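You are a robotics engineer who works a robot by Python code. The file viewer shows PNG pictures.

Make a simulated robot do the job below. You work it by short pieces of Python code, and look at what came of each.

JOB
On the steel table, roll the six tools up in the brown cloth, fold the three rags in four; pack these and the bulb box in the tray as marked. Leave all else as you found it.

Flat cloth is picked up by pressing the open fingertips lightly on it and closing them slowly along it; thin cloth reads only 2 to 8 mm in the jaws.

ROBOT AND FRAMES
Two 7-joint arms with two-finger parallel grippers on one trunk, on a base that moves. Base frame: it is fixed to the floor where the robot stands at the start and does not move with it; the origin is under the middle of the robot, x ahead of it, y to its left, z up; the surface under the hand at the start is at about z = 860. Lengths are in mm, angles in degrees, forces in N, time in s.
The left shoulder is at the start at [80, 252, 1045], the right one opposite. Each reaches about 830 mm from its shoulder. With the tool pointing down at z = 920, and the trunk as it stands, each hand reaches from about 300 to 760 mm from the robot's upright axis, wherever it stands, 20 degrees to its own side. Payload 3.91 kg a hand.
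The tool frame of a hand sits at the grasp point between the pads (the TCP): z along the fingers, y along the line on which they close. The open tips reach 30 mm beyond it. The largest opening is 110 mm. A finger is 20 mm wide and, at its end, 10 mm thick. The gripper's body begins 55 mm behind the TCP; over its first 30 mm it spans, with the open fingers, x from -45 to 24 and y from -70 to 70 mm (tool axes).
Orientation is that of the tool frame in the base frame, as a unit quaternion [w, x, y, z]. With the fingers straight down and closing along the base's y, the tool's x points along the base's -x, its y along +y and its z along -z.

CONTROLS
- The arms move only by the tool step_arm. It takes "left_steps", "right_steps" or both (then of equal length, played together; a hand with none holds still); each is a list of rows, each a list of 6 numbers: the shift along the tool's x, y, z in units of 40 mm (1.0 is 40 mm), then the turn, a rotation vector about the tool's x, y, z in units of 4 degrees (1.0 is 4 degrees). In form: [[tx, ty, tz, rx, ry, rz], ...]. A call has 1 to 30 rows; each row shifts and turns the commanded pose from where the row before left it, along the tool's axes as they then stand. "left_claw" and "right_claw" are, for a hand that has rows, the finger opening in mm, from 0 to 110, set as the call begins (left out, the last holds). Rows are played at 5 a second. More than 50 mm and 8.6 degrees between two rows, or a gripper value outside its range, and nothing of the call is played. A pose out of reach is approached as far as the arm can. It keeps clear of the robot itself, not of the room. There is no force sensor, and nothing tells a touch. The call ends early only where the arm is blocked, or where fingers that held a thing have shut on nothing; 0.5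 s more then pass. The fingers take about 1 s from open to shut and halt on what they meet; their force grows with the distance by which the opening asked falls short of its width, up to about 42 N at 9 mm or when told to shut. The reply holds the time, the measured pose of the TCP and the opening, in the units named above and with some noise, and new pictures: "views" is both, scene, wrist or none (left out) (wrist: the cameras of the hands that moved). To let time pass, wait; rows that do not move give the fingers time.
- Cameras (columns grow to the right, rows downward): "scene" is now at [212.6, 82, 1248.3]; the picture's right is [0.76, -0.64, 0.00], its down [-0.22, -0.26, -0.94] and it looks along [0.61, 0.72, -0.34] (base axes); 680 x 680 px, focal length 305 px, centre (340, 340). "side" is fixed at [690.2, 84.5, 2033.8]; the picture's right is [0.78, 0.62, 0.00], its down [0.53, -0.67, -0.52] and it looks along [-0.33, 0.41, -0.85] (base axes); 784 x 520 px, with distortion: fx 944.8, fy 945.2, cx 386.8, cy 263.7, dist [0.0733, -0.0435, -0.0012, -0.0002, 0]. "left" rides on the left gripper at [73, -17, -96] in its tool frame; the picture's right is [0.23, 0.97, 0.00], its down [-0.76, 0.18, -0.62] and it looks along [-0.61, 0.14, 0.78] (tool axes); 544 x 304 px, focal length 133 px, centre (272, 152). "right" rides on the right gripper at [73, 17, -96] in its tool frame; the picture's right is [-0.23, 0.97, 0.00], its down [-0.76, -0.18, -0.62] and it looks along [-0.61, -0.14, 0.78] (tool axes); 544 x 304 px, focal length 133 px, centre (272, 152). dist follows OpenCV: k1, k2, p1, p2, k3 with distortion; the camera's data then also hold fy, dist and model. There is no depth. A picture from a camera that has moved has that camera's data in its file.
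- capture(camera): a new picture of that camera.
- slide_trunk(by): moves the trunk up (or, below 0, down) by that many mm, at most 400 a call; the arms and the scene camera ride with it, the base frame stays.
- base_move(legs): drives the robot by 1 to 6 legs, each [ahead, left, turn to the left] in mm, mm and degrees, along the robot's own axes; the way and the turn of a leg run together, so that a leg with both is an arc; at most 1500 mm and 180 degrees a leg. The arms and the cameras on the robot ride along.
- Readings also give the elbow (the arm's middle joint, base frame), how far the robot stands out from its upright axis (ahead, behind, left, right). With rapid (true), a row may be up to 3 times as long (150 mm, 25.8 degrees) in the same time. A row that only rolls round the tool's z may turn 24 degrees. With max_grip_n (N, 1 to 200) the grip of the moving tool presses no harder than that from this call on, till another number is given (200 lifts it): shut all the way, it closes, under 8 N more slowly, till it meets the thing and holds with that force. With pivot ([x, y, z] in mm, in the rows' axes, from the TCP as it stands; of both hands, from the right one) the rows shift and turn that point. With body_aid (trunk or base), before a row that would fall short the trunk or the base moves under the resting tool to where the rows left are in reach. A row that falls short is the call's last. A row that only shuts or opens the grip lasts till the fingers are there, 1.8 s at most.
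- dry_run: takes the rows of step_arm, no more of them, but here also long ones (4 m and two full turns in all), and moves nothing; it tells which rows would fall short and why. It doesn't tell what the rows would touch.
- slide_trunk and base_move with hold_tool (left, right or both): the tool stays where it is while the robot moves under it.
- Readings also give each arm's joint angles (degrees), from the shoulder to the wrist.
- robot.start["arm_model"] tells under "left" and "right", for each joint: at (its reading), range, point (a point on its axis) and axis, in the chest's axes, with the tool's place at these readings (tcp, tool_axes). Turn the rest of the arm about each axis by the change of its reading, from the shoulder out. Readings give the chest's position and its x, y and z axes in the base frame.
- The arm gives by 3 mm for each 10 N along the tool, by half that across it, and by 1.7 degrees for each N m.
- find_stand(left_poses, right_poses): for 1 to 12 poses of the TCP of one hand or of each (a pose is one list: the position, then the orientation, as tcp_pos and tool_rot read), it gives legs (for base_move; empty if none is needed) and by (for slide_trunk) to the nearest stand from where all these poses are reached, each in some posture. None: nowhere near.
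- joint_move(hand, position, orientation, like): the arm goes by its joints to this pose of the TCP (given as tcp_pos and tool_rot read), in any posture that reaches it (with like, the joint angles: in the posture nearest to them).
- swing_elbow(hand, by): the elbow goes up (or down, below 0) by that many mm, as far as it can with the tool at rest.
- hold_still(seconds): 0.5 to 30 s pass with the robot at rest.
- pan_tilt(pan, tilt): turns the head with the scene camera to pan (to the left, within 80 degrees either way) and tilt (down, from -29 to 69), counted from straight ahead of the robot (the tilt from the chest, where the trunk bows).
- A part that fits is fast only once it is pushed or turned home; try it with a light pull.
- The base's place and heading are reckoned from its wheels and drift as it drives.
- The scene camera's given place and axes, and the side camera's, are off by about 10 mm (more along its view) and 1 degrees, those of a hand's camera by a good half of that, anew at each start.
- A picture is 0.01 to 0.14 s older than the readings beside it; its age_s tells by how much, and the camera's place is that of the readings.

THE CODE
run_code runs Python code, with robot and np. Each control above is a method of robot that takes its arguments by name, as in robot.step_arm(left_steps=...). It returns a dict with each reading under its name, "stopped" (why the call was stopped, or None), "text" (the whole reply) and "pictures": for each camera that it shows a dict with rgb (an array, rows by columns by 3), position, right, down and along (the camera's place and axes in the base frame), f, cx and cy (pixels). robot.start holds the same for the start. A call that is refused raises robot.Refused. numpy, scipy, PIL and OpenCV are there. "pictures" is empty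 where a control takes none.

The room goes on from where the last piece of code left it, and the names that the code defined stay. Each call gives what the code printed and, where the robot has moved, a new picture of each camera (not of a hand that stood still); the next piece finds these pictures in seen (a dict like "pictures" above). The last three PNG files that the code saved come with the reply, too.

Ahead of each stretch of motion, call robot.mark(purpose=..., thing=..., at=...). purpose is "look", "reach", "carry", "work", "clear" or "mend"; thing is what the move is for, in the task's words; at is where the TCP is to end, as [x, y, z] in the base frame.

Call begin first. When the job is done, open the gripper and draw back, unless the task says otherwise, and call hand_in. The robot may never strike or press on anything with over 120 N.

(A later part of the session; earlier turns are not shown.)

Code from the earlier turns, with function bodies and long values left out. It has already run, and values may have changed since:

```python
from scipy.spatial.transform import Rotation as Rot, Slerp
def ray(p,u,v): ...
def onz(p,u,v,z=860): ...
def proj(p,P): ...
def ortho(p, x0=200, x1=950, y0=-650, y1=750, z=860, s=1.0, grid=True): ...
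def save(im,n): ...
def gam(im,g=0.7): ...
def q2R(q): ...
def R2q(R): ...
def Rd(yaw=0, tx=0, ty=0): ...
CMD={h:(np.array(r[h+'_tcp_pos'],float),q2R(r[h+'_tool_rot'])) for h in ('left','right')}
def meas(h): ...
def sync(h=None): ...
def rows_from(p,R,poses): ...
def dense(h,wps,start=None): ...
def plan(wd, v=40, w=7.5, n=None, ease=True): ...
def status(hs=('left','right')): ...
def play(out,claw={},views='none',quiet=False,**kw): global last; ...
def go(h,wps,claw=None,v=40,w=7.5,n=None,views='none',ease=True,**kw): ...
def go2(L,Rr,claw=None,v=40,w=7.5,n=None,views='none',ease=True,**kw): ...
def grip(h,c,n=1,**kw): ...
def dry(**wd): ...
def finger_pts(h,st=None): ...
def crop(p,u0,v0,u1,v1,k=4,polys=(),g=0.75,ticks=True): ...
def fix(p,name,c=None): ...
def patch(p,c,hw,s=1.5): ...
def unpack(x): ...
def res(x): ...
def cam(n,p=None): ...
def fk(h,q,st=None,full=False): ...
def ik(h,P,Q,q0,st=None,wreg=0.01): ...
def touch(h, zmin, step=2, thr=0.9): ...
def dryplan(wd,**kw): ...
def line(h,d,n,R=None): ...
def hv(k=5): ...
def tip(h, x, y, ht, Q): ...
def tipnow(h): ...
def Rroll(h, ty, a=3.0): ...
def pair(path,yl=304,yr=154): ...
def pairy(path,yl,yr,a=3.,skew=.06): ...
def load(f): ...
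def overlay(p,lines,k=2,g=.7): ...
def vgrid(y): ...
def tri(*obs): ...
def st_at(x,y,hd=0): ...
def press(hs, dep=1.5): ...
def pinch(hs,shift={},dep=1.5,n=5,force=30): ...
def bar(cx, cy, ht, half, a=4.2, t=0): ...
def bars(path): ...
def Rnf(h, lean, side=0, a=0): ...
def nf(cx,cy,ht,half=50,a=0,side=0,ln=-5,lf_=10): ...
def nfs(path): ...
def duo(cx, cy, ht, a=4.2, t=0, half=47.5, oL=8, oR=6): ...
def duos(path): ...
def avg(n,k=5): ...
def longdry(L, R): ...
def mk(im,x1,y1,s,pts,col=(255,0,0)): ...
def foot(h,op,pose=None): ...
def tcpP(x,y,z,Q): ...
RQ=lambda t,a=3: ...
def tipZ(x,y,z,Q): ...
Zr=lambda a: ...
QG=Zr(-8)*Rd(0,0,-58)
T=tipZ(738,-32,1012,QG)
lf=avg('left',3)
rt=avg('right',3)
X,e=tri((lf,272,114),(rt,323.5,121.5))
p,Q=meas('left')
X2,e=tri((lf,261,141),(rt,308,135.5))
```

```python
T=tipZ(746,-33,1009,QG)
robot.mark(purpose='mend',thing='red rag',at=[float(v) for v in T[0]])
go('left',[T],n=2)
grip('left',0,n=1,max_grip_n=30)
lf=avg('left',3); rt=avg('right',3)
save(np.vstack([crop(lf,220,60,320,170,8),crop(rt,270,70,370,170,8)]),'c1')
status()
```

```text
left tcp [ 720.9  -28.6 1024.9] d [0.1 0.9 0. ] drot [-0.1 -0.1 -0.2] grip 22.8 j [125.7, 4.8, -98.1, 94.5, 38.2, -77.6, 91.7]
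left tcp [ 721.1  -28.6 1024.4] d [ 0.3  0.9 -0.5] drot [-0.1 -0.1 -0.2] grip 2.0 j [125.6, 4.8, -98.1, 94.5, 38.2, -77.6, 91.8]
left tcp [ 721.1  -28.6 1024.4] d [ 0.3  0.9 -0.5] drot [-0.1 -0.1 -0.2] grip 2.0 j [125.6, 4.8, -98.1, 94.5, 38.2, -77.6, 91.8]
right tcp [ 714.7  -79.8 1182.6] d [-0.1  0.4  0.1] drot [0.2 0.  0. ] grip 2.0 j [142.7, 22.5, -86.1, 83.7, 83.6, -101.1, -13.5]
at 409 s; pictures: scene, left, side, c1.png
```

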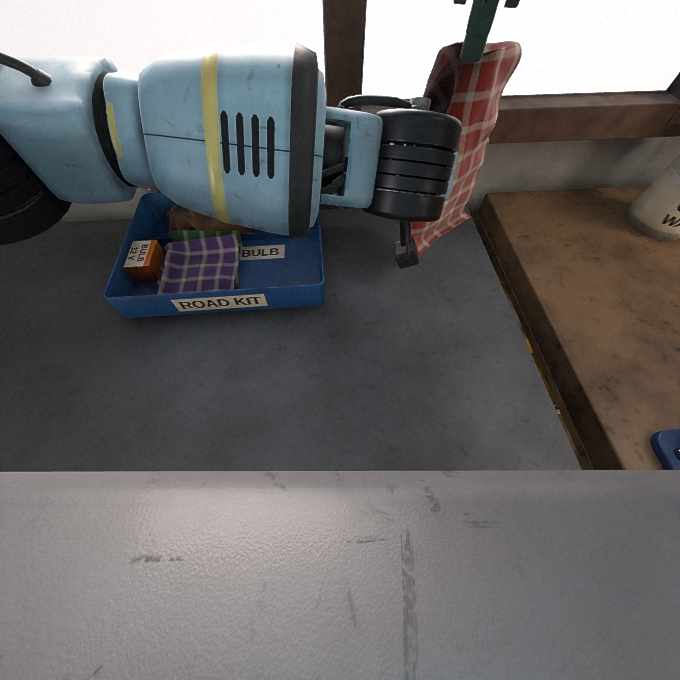

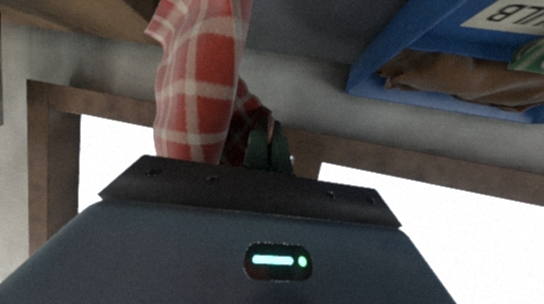

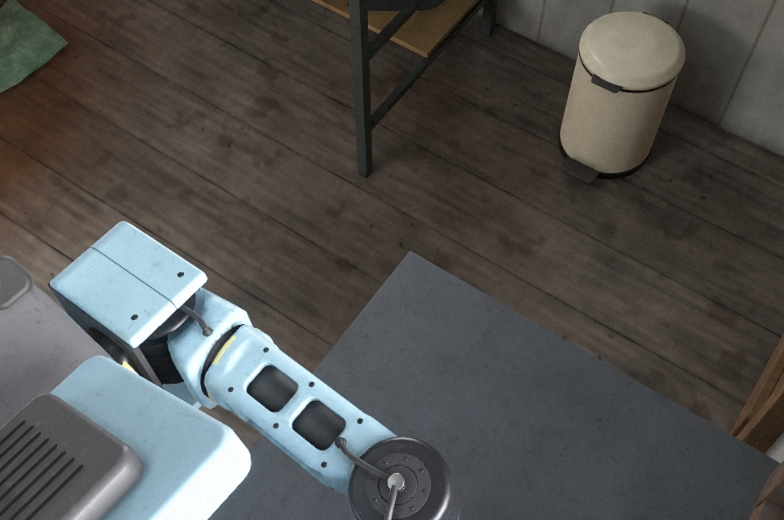

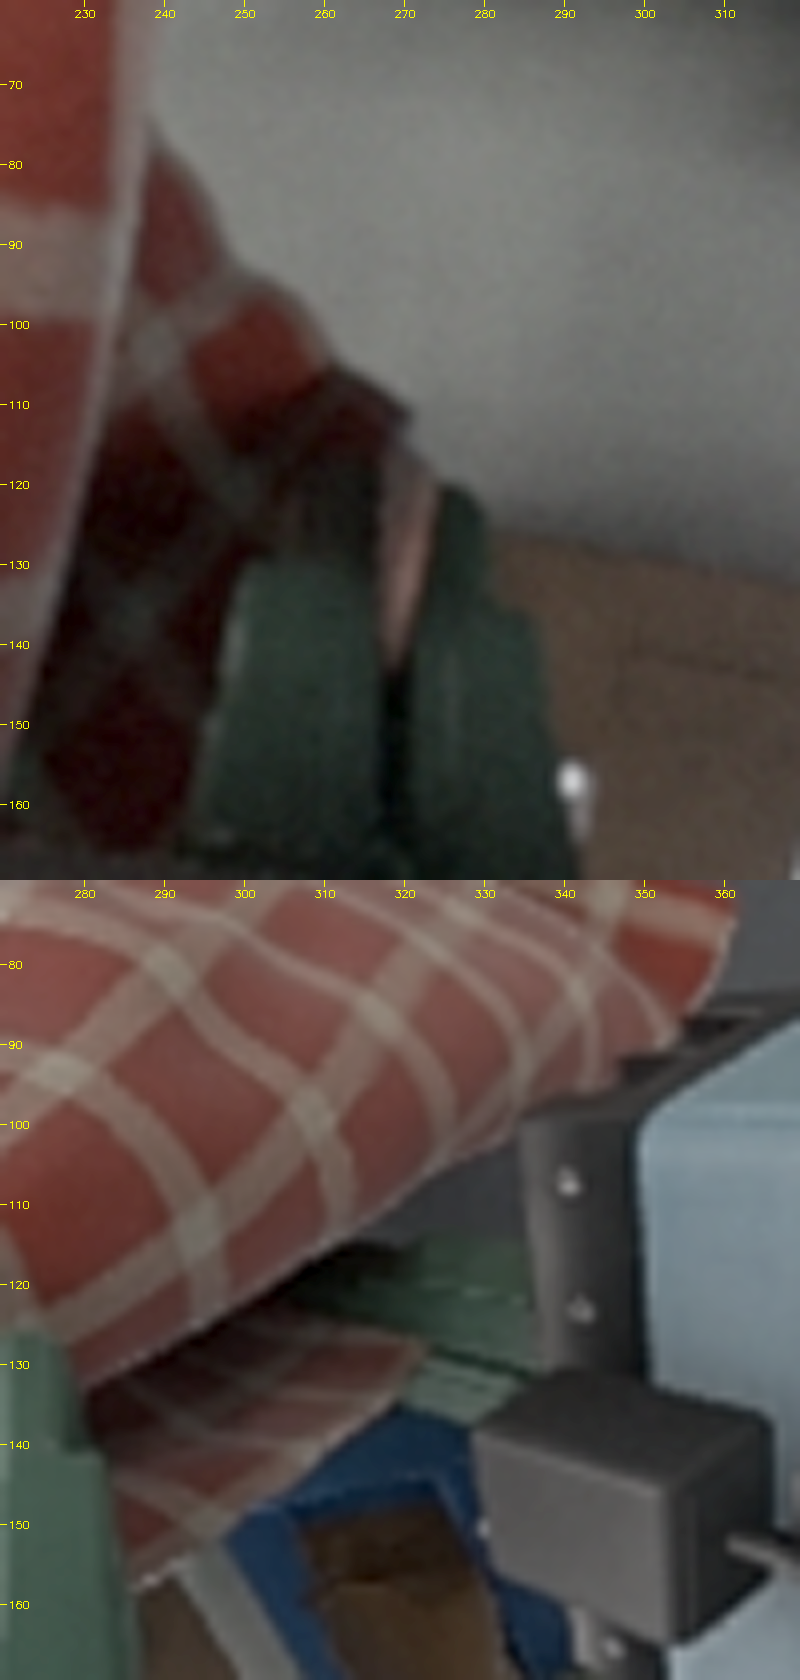

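```python
QL=Rd(-86,0,-30); QR=Rd(94,0,-30)
def mid(Q0,Q1,s): return Slerp([0,1],Rot.concatenate([Q0,Q1]))([s])[0]
QR0=CMD['right'][1]; QL0=CMD['left'][1]
print(tipnow('left'),tipnow('right'))
L=[tip('left',738,2,195,mid(QL0,QL,0.45)),tip('left',722,32,250,QL)]
R=[tip('right',731,-108,275,mid(QR0,QR,0.45)),tip('right',733,-128,243,QR)]
ok=dryplan({'left':L,'right':R},v=25)
out=plan({'left':L,'right':R},v=25)
for (a,A),(b,B) in zip(out['left'],out['right']):
    ta=a+A.apply([0,0,22]); tb=b+B.apply([0,0,22]); print(np.round(ta),np.round(tb),round(np.linalg.norm(ta-tb)),np.round(A.apply([0,0,1]),2),np.round(a+A.apply([73,-17,-96])))
```

```text
[746.3  -32.23 151.03] [727.92 -84.53 292.09]
dry: every row is in reach
[ 739.  -28. 1018.] [ 725.  -86. 1162.] 156 [ 0.83 -0.13 -0.55] [ 599.  -19. 1021.]
[ 738.  -20. 1027.] [ 725.  -91. 1159.] 151 [ 0.8  -0.14 -0.58] [ 600.   -1. 1035.]
[ 737.  -13. 1035.] [ 726.  -96. 1156.] 147 [ 0.77 -0.15 -0.62] [ 601.   17. 1049.]
[ 735.   -7. 1044.] [ 726. -100. 1152.] 144 [ 0.74 -0.16 -0.65] [ 603.   33. 1064.]
[ 734.   -1. 1052.] [ 727. -105. 1149.] 142 [ 0.71 -0.16 -0.69] [ 605.   48. 1081.]
[ 732.    5. 1061.] [ 727. -108. 1145.] 141 [ 0.68 -0.15 -0.72] [ 609.   60. 1097.]
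[ 730.   10. 1069.] [ 728. -112. 1141.] 141 [ 0.65 -0.14 -0.75] [ 613.   72. 1115.]
[ 728.   15. 1078.] [ 728. -116. 1136.] 143 [ 0.61 -0.12 -0.78] [ 618.   82. 1132.]
[ 726.   20. 1087.] [ 728. -119. 1131.] 146 [ 0.58 -0.1  -0.81] [ 623.   90. 1150.]
[ 723.   24. 1096.] [ 729. -122. 1126.] 149 [ 0.55 -0.07 -0.83] [ 628.   96. 1168.]
[ 721.   28. 1105.] [ 729. -125. 1120.] 154 [ 0.53 -0.04 -0.85] [ 634.  101. 1186.]
[ 719.   31. 1111.] [ 729. -127. 1116.] 158 [ 0.51 -0.01 -0.86] [ 638.  103. 1199.]
[ 718.   32. 1114.] [ 729. -128. 1114.] 160 [ 0.5   0.   -0.87] [ 640.  104. 1206.]
at 409 s; pictures: scene, side
```

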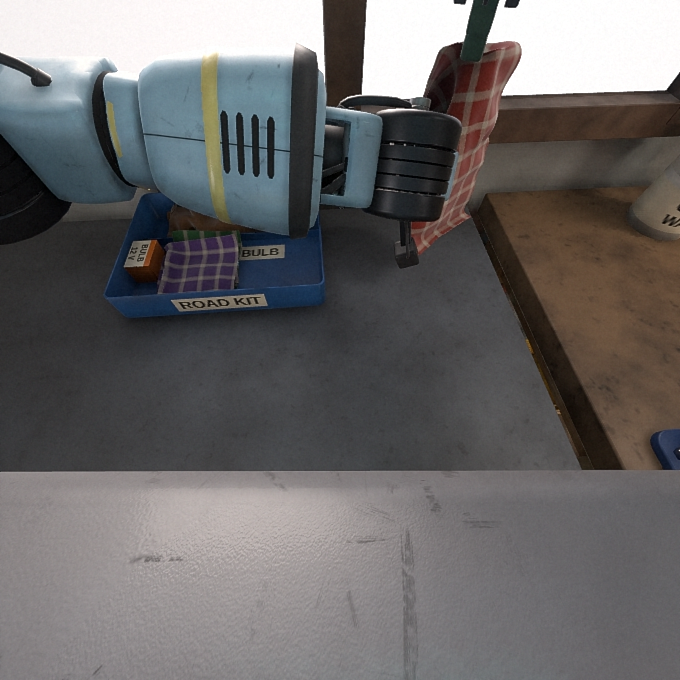

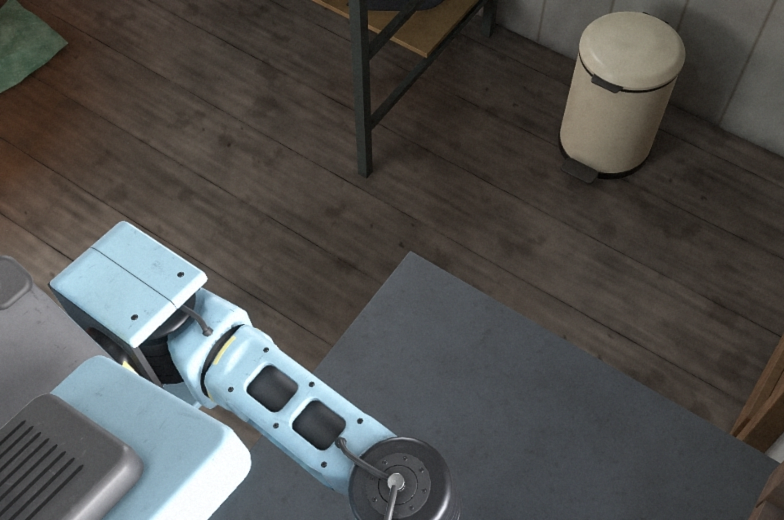

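```python
robot.mark(purpose='mend',thing='red rag',at=[float(v) for v in L[-1][0]])
go2(L,R,v=25)
sc=avg('scene',3); lf=avg('left',3); rt=avg('right',3)
save(crop(sc,280,0,620,300,3),'c1'); save(np.vstack([crop(lf,100,0,450,200,3),crop(rt,100,0,450,200,3)]),'c2')
```

```text
left tcp [ 706.2   29.9 1132.4] d [-0.8 -2.1 -1.1] drot [ 0.3  0.3 -0.2] grip 2.0 j [144.0, 7.4, -95.0, 80.3, 87.3, -84.1, -13.3]
right tcp [ 717.6 -124.6 1134.4] d [-0.4  3.4  1.4] drot [ 0.5 -0.1  0.4] grip 2.0 j [135.9, 36.4, -84.3, 96.9, 80.5, -89.1, -34.0]
at 413 s; pictures: scene, right, left, side, c1.png, c2.png
```

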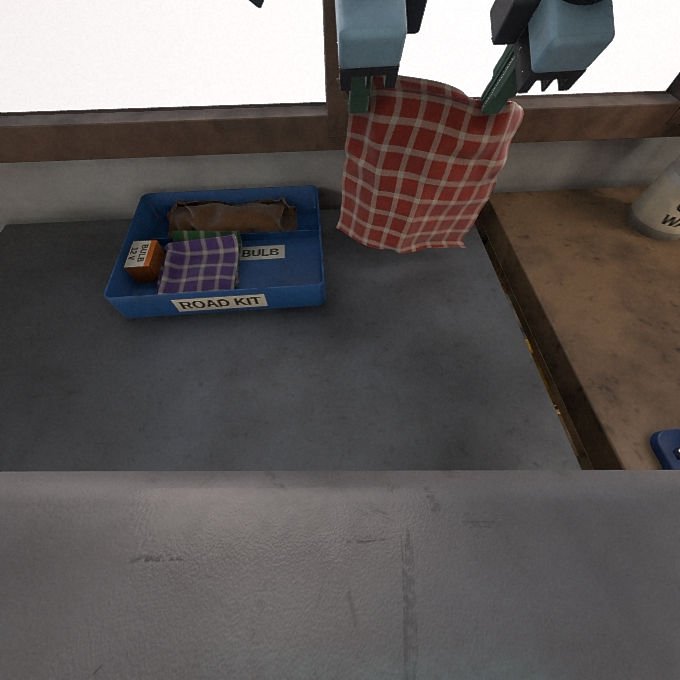

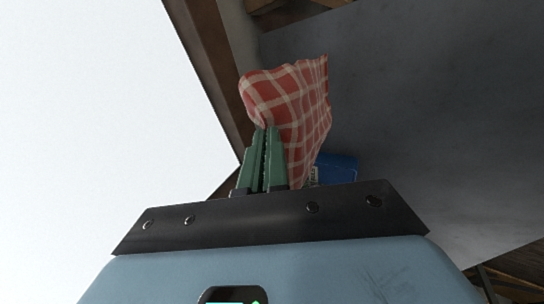

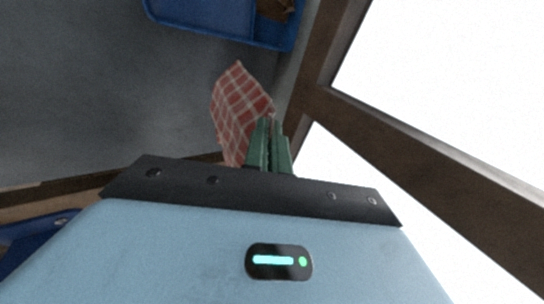

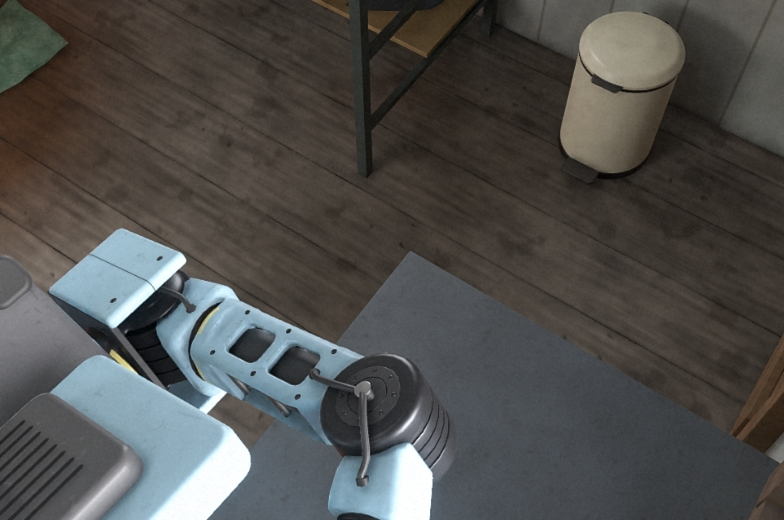

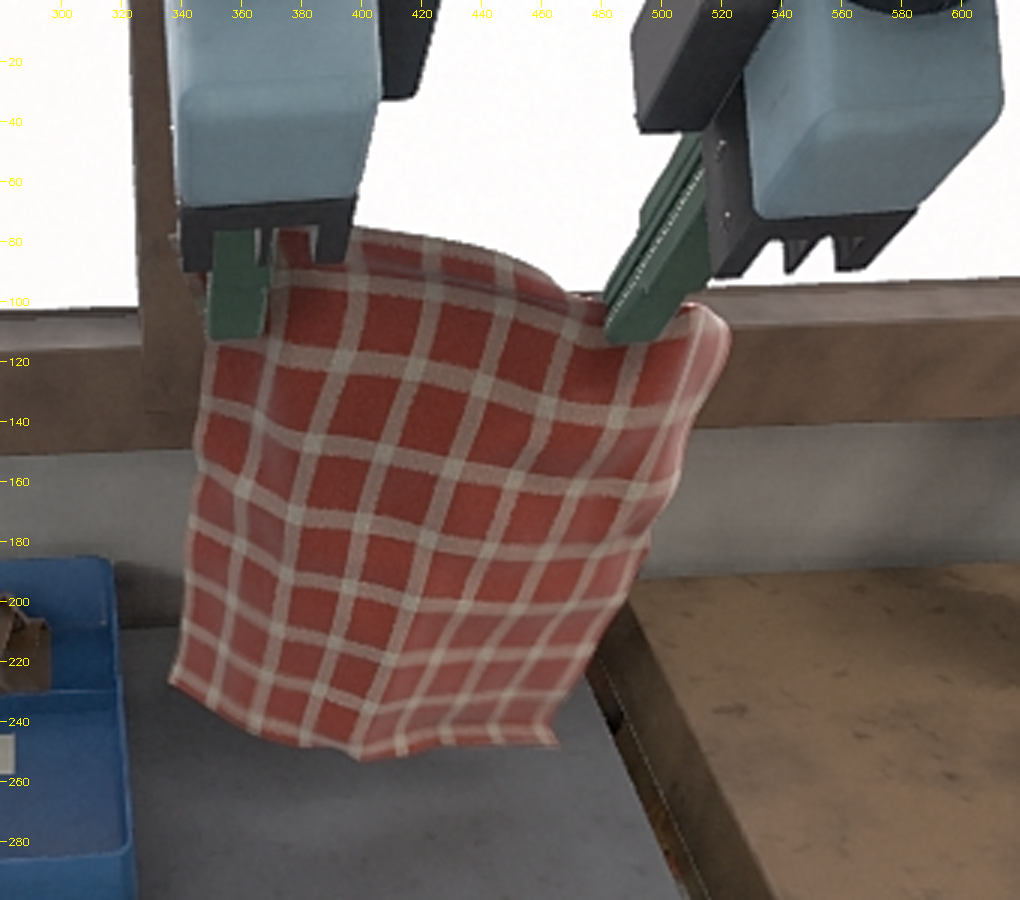

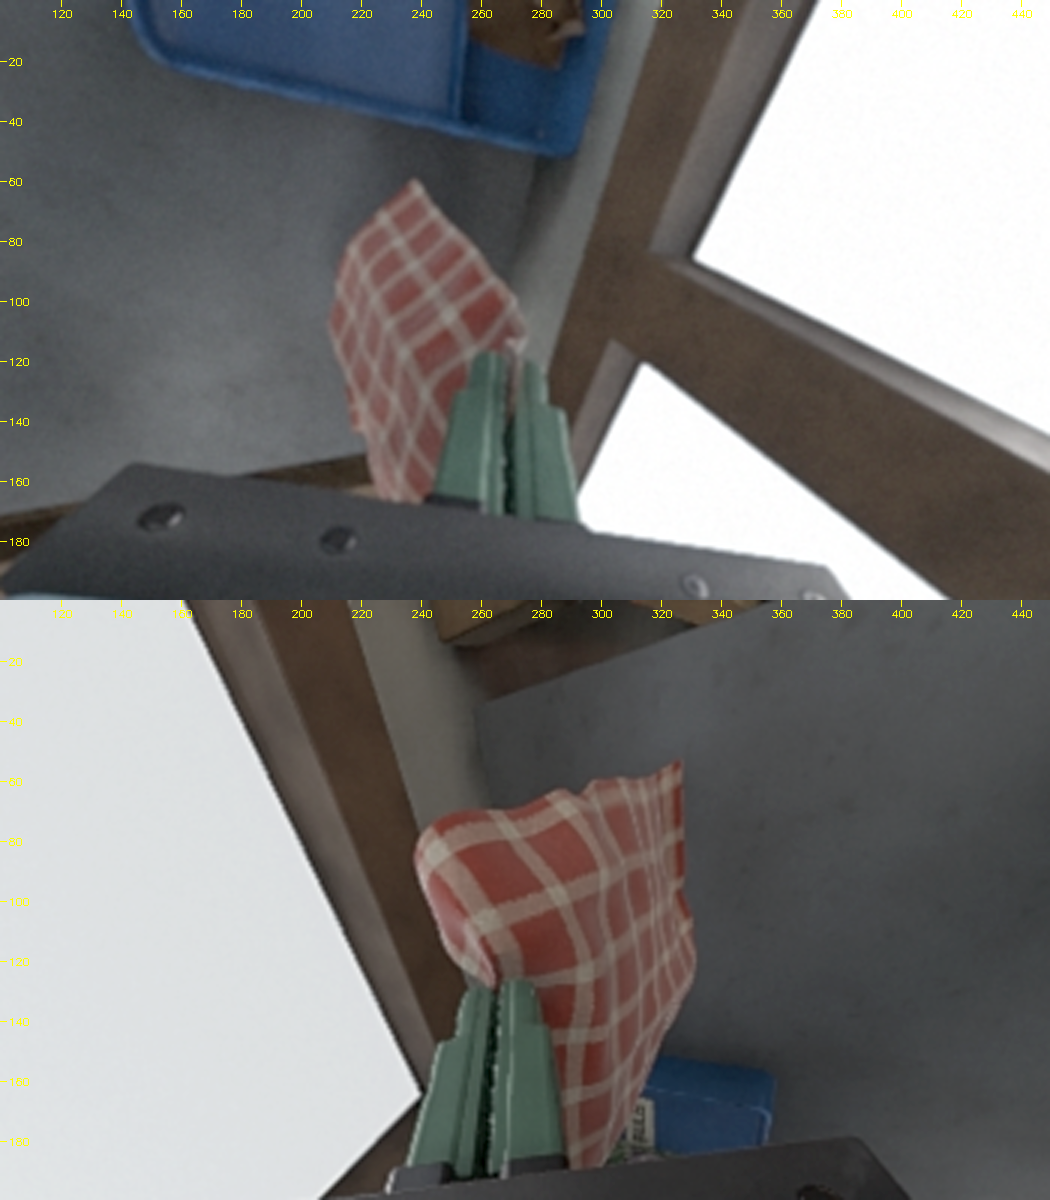

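```python
print(tri((sc,337,226),(lf,237.5,59.5)),tri((sc,465,247.5),(rt,326.5,53.5)))
path=[(716,-49,222,77.5,4.2,-29),(606,-57,114,77,4.2,-22),(496,-65,7,77,4.2,-15)]
L,R=bars(path)
R[0]=(R[0][0]-[0,0,6],R[0][1]); R[1]=(R[1][0]-[0,0,4],R[1][1])
ok=dryplan({'left':L,'right':R},v=24)
```

```text
(array([750.73,  54.43, 918.03]), [array([-0.4,  0.1]), array([0. , 0.5])]) (array([ 729.53, -171.44,  891.41]), [array([-0.8, -0.6]), array([ 0.7, -1. ])])
dry: every row is in reach
at 413 s; pictures: scene, side
```

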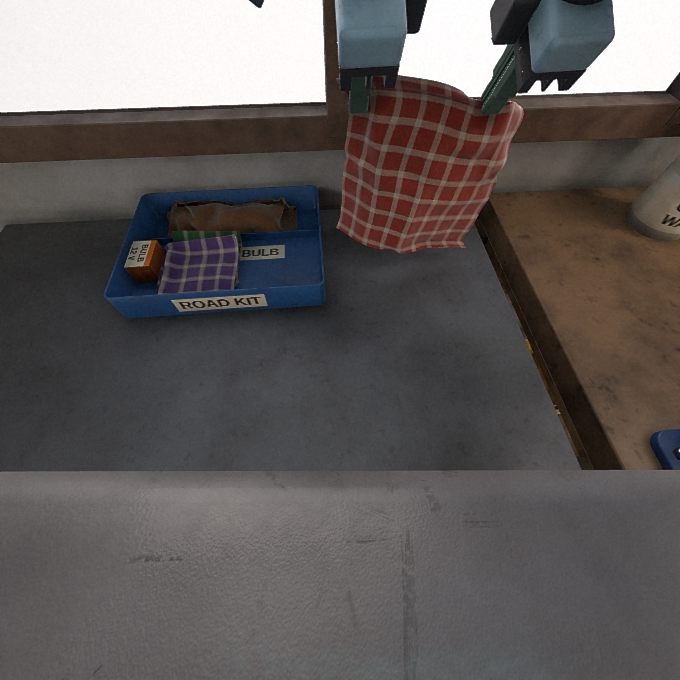

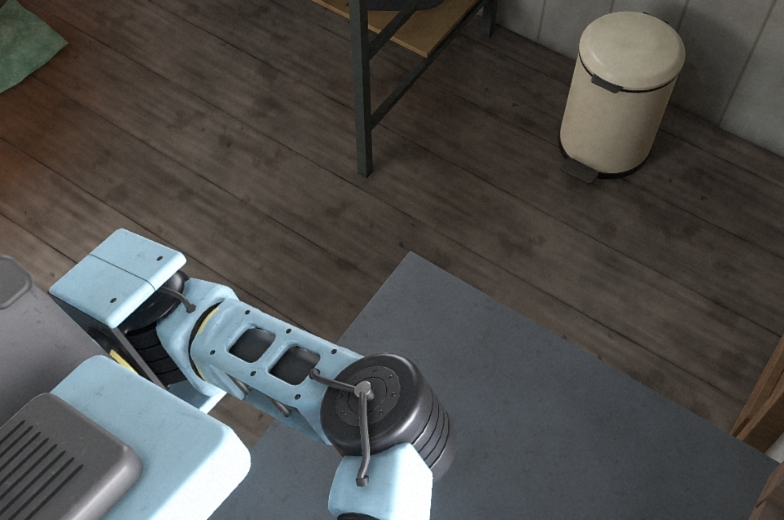

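```python
def two(xl,yl,hl,xr,yr,hr,t,a=4.2): return tip('left',xl,yl,hl,Rroll('left',t,a)),tip('right',xr,yr,hr,Rroll('right',t,a))
P=[two(708,29,196,717,-124,214,-30),two(616,22,103,616,-131,112,-31),two(520,14,12,511,-139,12,-32)]
L=[p[0] for p in P]; R=[p[1] for p in P]
robot.mark(purpose='mend',thing='red rag',at=[float(v) for v in L[-1][0]])
if dryplan({'left':L,'right':R},v=24):
    go2(L,R,v=24)
    sc=avg('scene',3); lf=avg('left',3); rt=avg('right',3)
    save(crop(sc,280,200,620,480,3),'c1'); save(np.vstack([crop(lf,100,0,450,200,3),crop(rt,100,0,450,200,3)]),'c2')
```

```text
dry: right hand would fall short: row 13, 14, 15, 16 (row 13: joint 4 at its end (1 is at the shoulder); short by 12.0 mm and 0.0 degrees; the last pose is in reach with the trunk moved by 100.0 mm; with body_aid the robot looks for a place from which the rows are in reach)
at 413 s; pictures: scene, side
```

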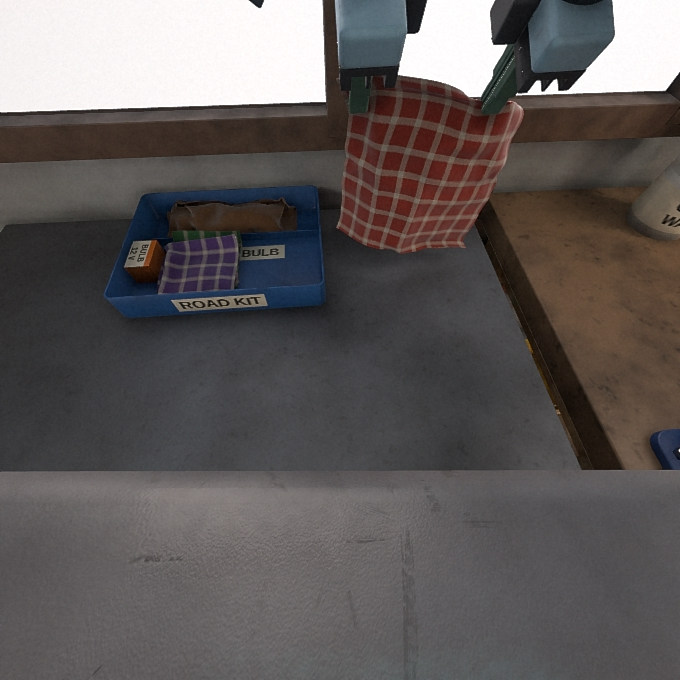

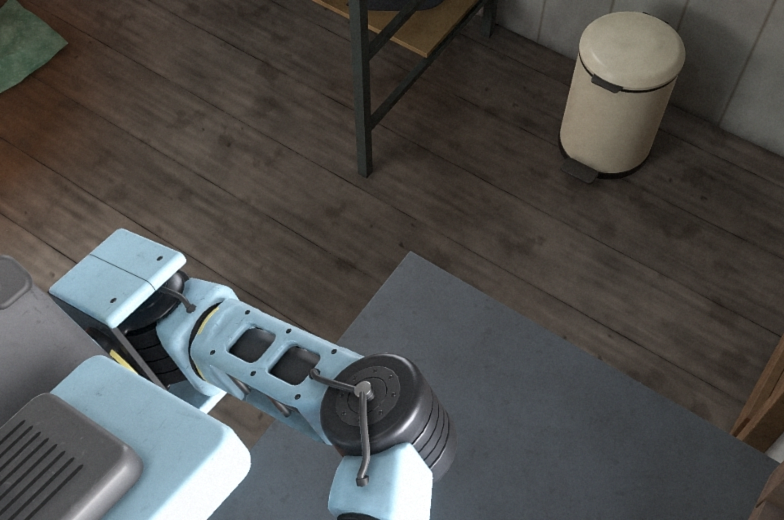

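```python
def two(xl,yl,hl,xr,yr,hr,tl,tr,a=4.2): return tip('left',xl,yl,hl,Rroll('left',tl,a)),tip('right',xr,yr,hr,Rroll('right',tr,a))
P=[two(708,29,196,717,-124,214,-30,-28),two(616,22,103,616,-131,112,-31,-19),two(522,14,12,513,-139,8,-32,-10)]
P2=[two(500,12,20,498,-140,14,-32,-6),two(470,10,50,478,-142,45,-26,0)]
L=[p[0] for p in P]; R=[p[1] for p in P]
dryplan({'left':L+[p[0] for p in P2],'right':R+[p[1] for p in P2]},v=24)
```

```text
dry: every row is in reach
at 413 s; pictures: scene, side
```

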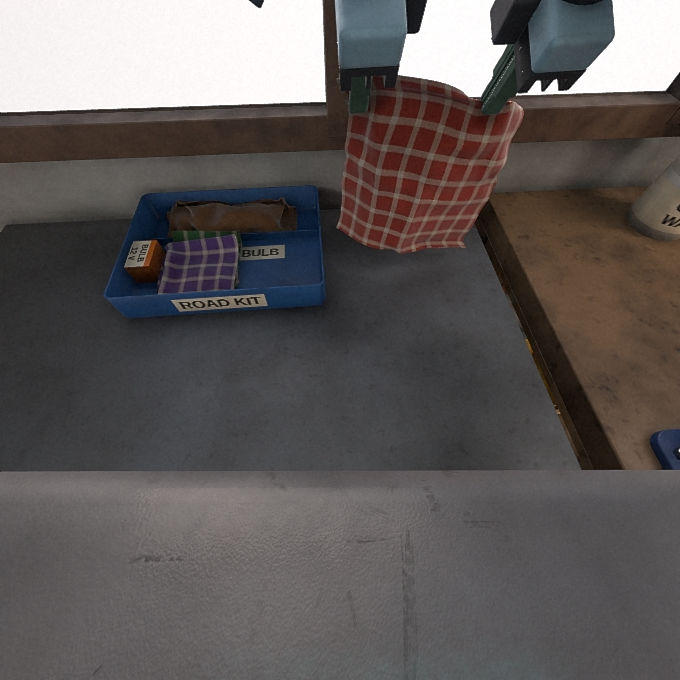

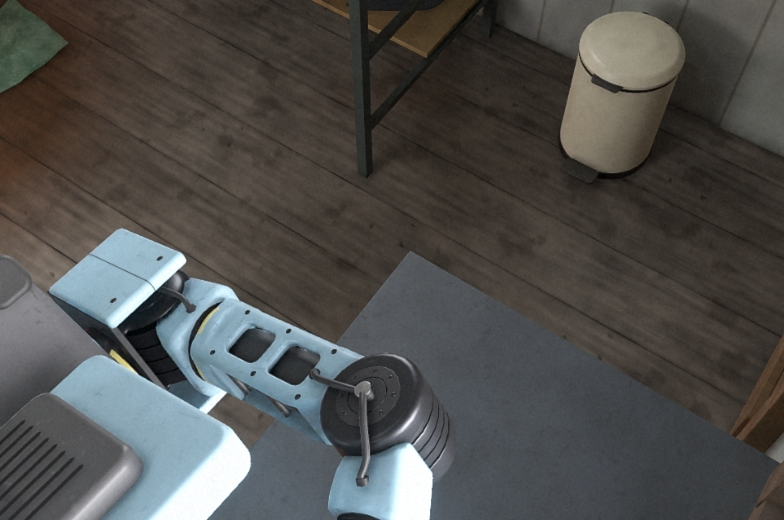

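```python
robot.mark(purpose='mend',thing='red rag',at=[float(v) for v in L[-1][0]])
go2(L,R,v=24)
sc=avg('scene',3); lf=avg('left',3); rt=avg('right',3)
save(crop(sc,280,200,620,480,3),'c1'); save(np.vstack([crop(lf,100,0,450,200,3),crop(rt,100,0,450,200,3)]),'c2')
```

```text
left tcp [506.4  12.5 894.6] d [ 0.3 -0.3 -0.3] drot [ 0.2 -0.1  0.2] grip 2.0 j [131.1, -1.8, -111.4, 120.7, 64.5, -84.9, 41.1]
right tcp [ 508.3 -138.9  902.1] d [0.5 0.5 0.6] drot [ 0.1  0.1 -0.2] grip 2.0 j [117.7, 51.1, -96.8, 137.1, 74.8, -83.9, -6.8]
at 417 s; pictures: scene, right, left, side, c1.png, c2.png
```

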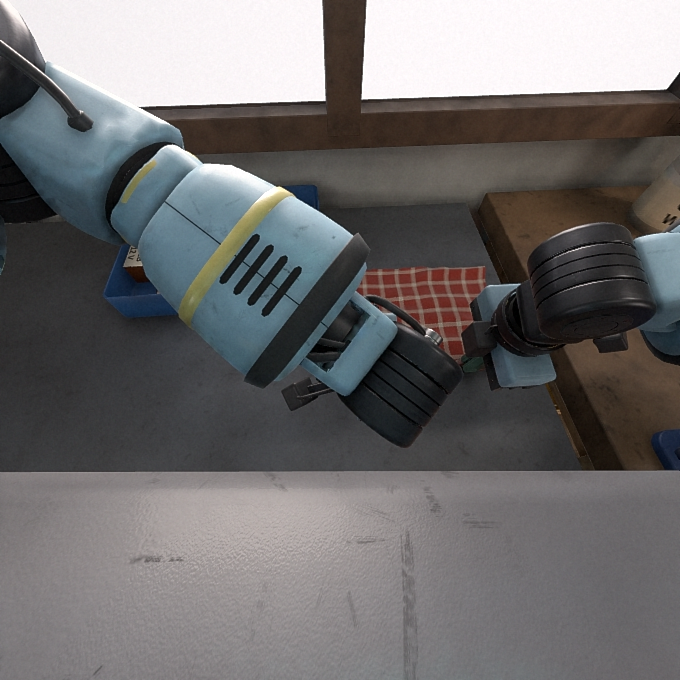

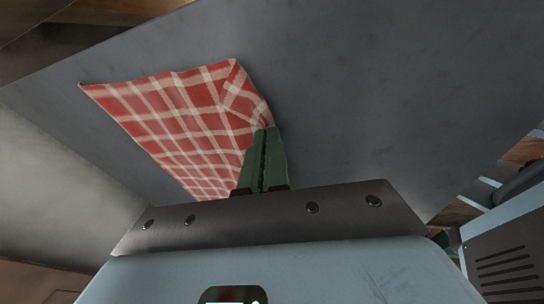

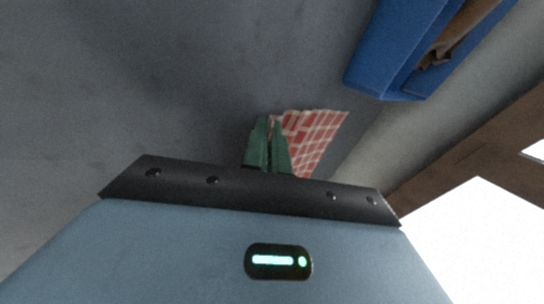

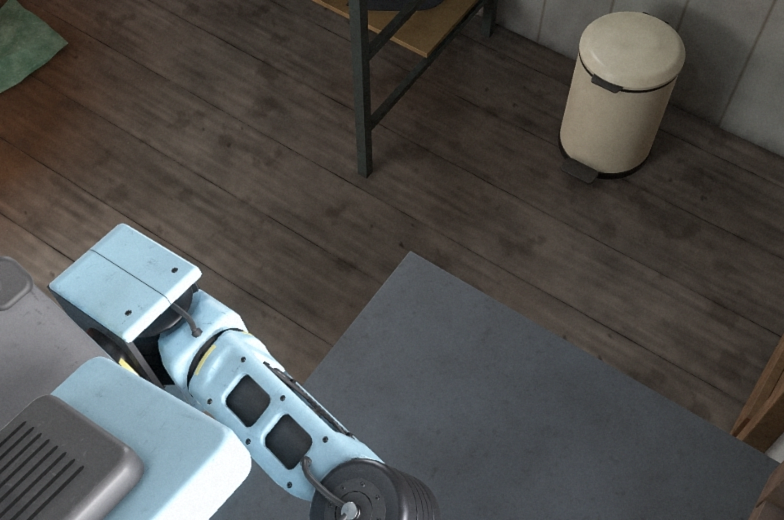

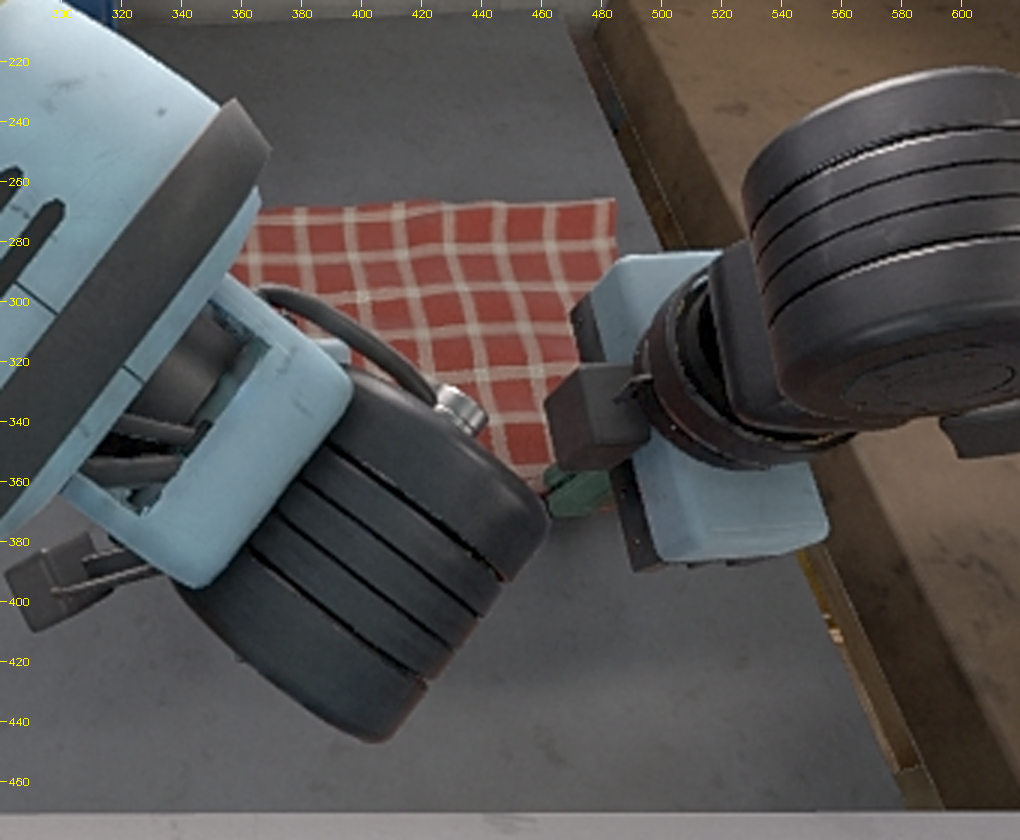

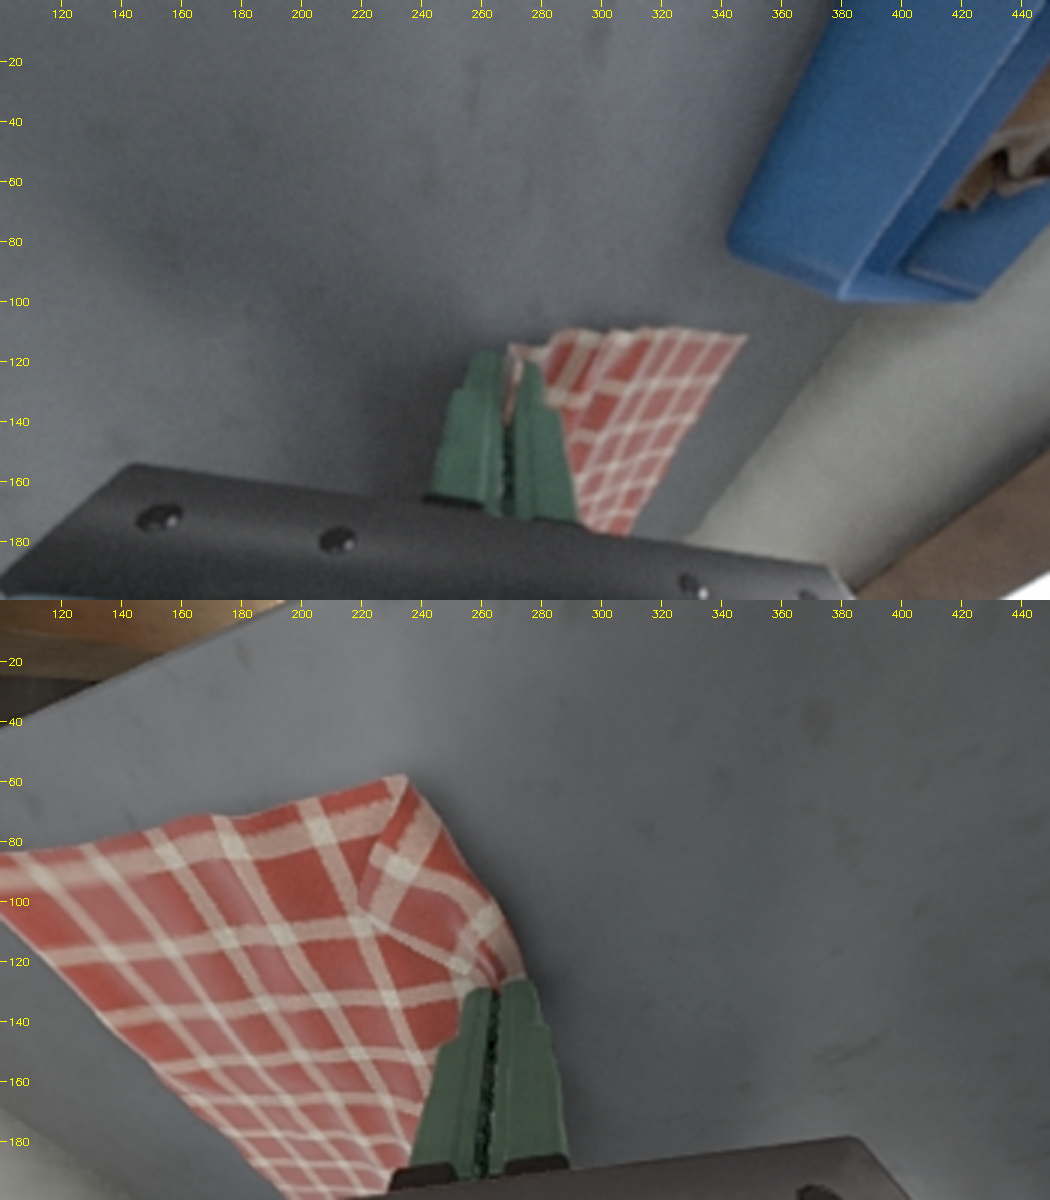

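```python
o=[ortho(p,440,760,-260,100,z=862,s=2.0) for p in (sc,lf,rt)]
save(gam(np.hstack(o[1:]),0.8),'c1'); save(gam(o[0],0.8),'c2')
print(onz(sc,484.5,266,862),onz(lf,348,111,862),onz(rt,79,84,862))
```

```text
[ 711.39 -214.66  862.  ] [689.82  34.31 862.  ] [ 727.96 -209.95  862.  ]
at 417 s; pictures: c1.png, c2.png
```

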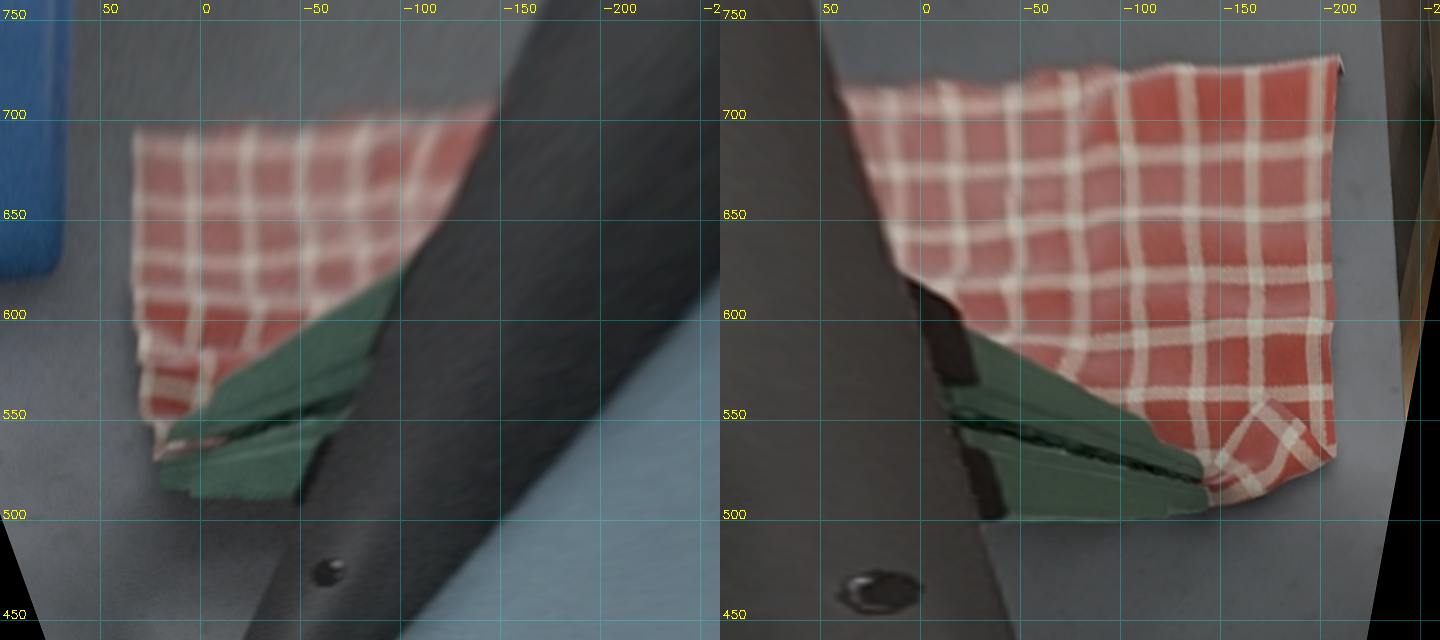

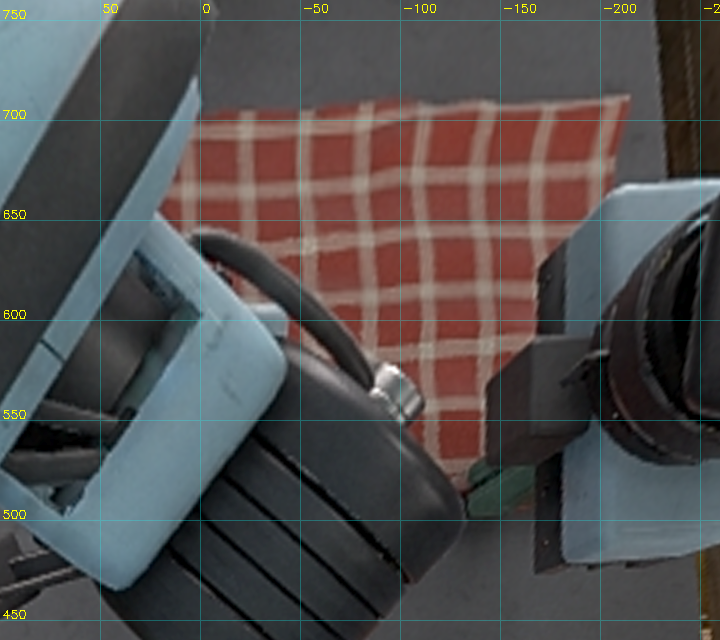

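```python
save(crop(lf,240,90,360,190,8),'c3')
P2=[two(500,12,14,498,-140,10,-32,-6),two(474,11,26,478,-143,24,-28,0),two(480,12,62,486,-156,60,-16,0),two(560,18,60,574,-188,60,0,0)]
L=[p[0] for p in P2]; R=[p[1] for p in P2]
robot.mark(purpose='mend',thing='red rag',at=[float(v) for v in L[-1][0]])
if dryplan({'left':L,'right':R},v=22):
    grip(['left','right'],14,n=1)
    go2(L,R,v=22)
    sc=avg('scene',3); lf=avg('left',3); rt=avg('right',3)
    o=[ortho(p,430,750,-260,100,z=862,s=2.0) for p in (sc,lf,rt)]
    save(gam(np.hstack(o[1:]),0.8),'c1'); save(gam(o[0],0.8),'c2')
```

```text
dry: every row is in reach
left tcp [506.4  12.8 894.4] d [ 0.3 -0.  -0.5] drot [0.2 0.  0.2] grip 14.0 j [131.0, -1.8, -111.4, 120.7, 64.5, -84.9, 41.1]
right tcp [ 508.4 -138.8  902. ] d [0.6 0.6 0.5] drot [-0.4  0.1 -0.2] grip 13.9 j [117.8, 50.8, -96.9, 137.0, 74.8, -84.3, -6.6]
left tcp [560.4  18.2 947.5] d [0.4 0.2 0. ] drot [0.2 0.  0.1] grip 14.0 j [125.5, 9.2, -95.6, 98.7, 96.7, -84.7, 2.9]
right tcp [ 575.3 -187.9  954.5] d [1.3 0.1 0.5] drot [-0.1  0.2 -0.1] grip 13.9 j [123.0, 53.0, -91.9, 117.6, 93.7, -90.6, -29.4]
at 420 s; pictures: scene, right, left, side, c3.png, c1.png, c2.png
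```

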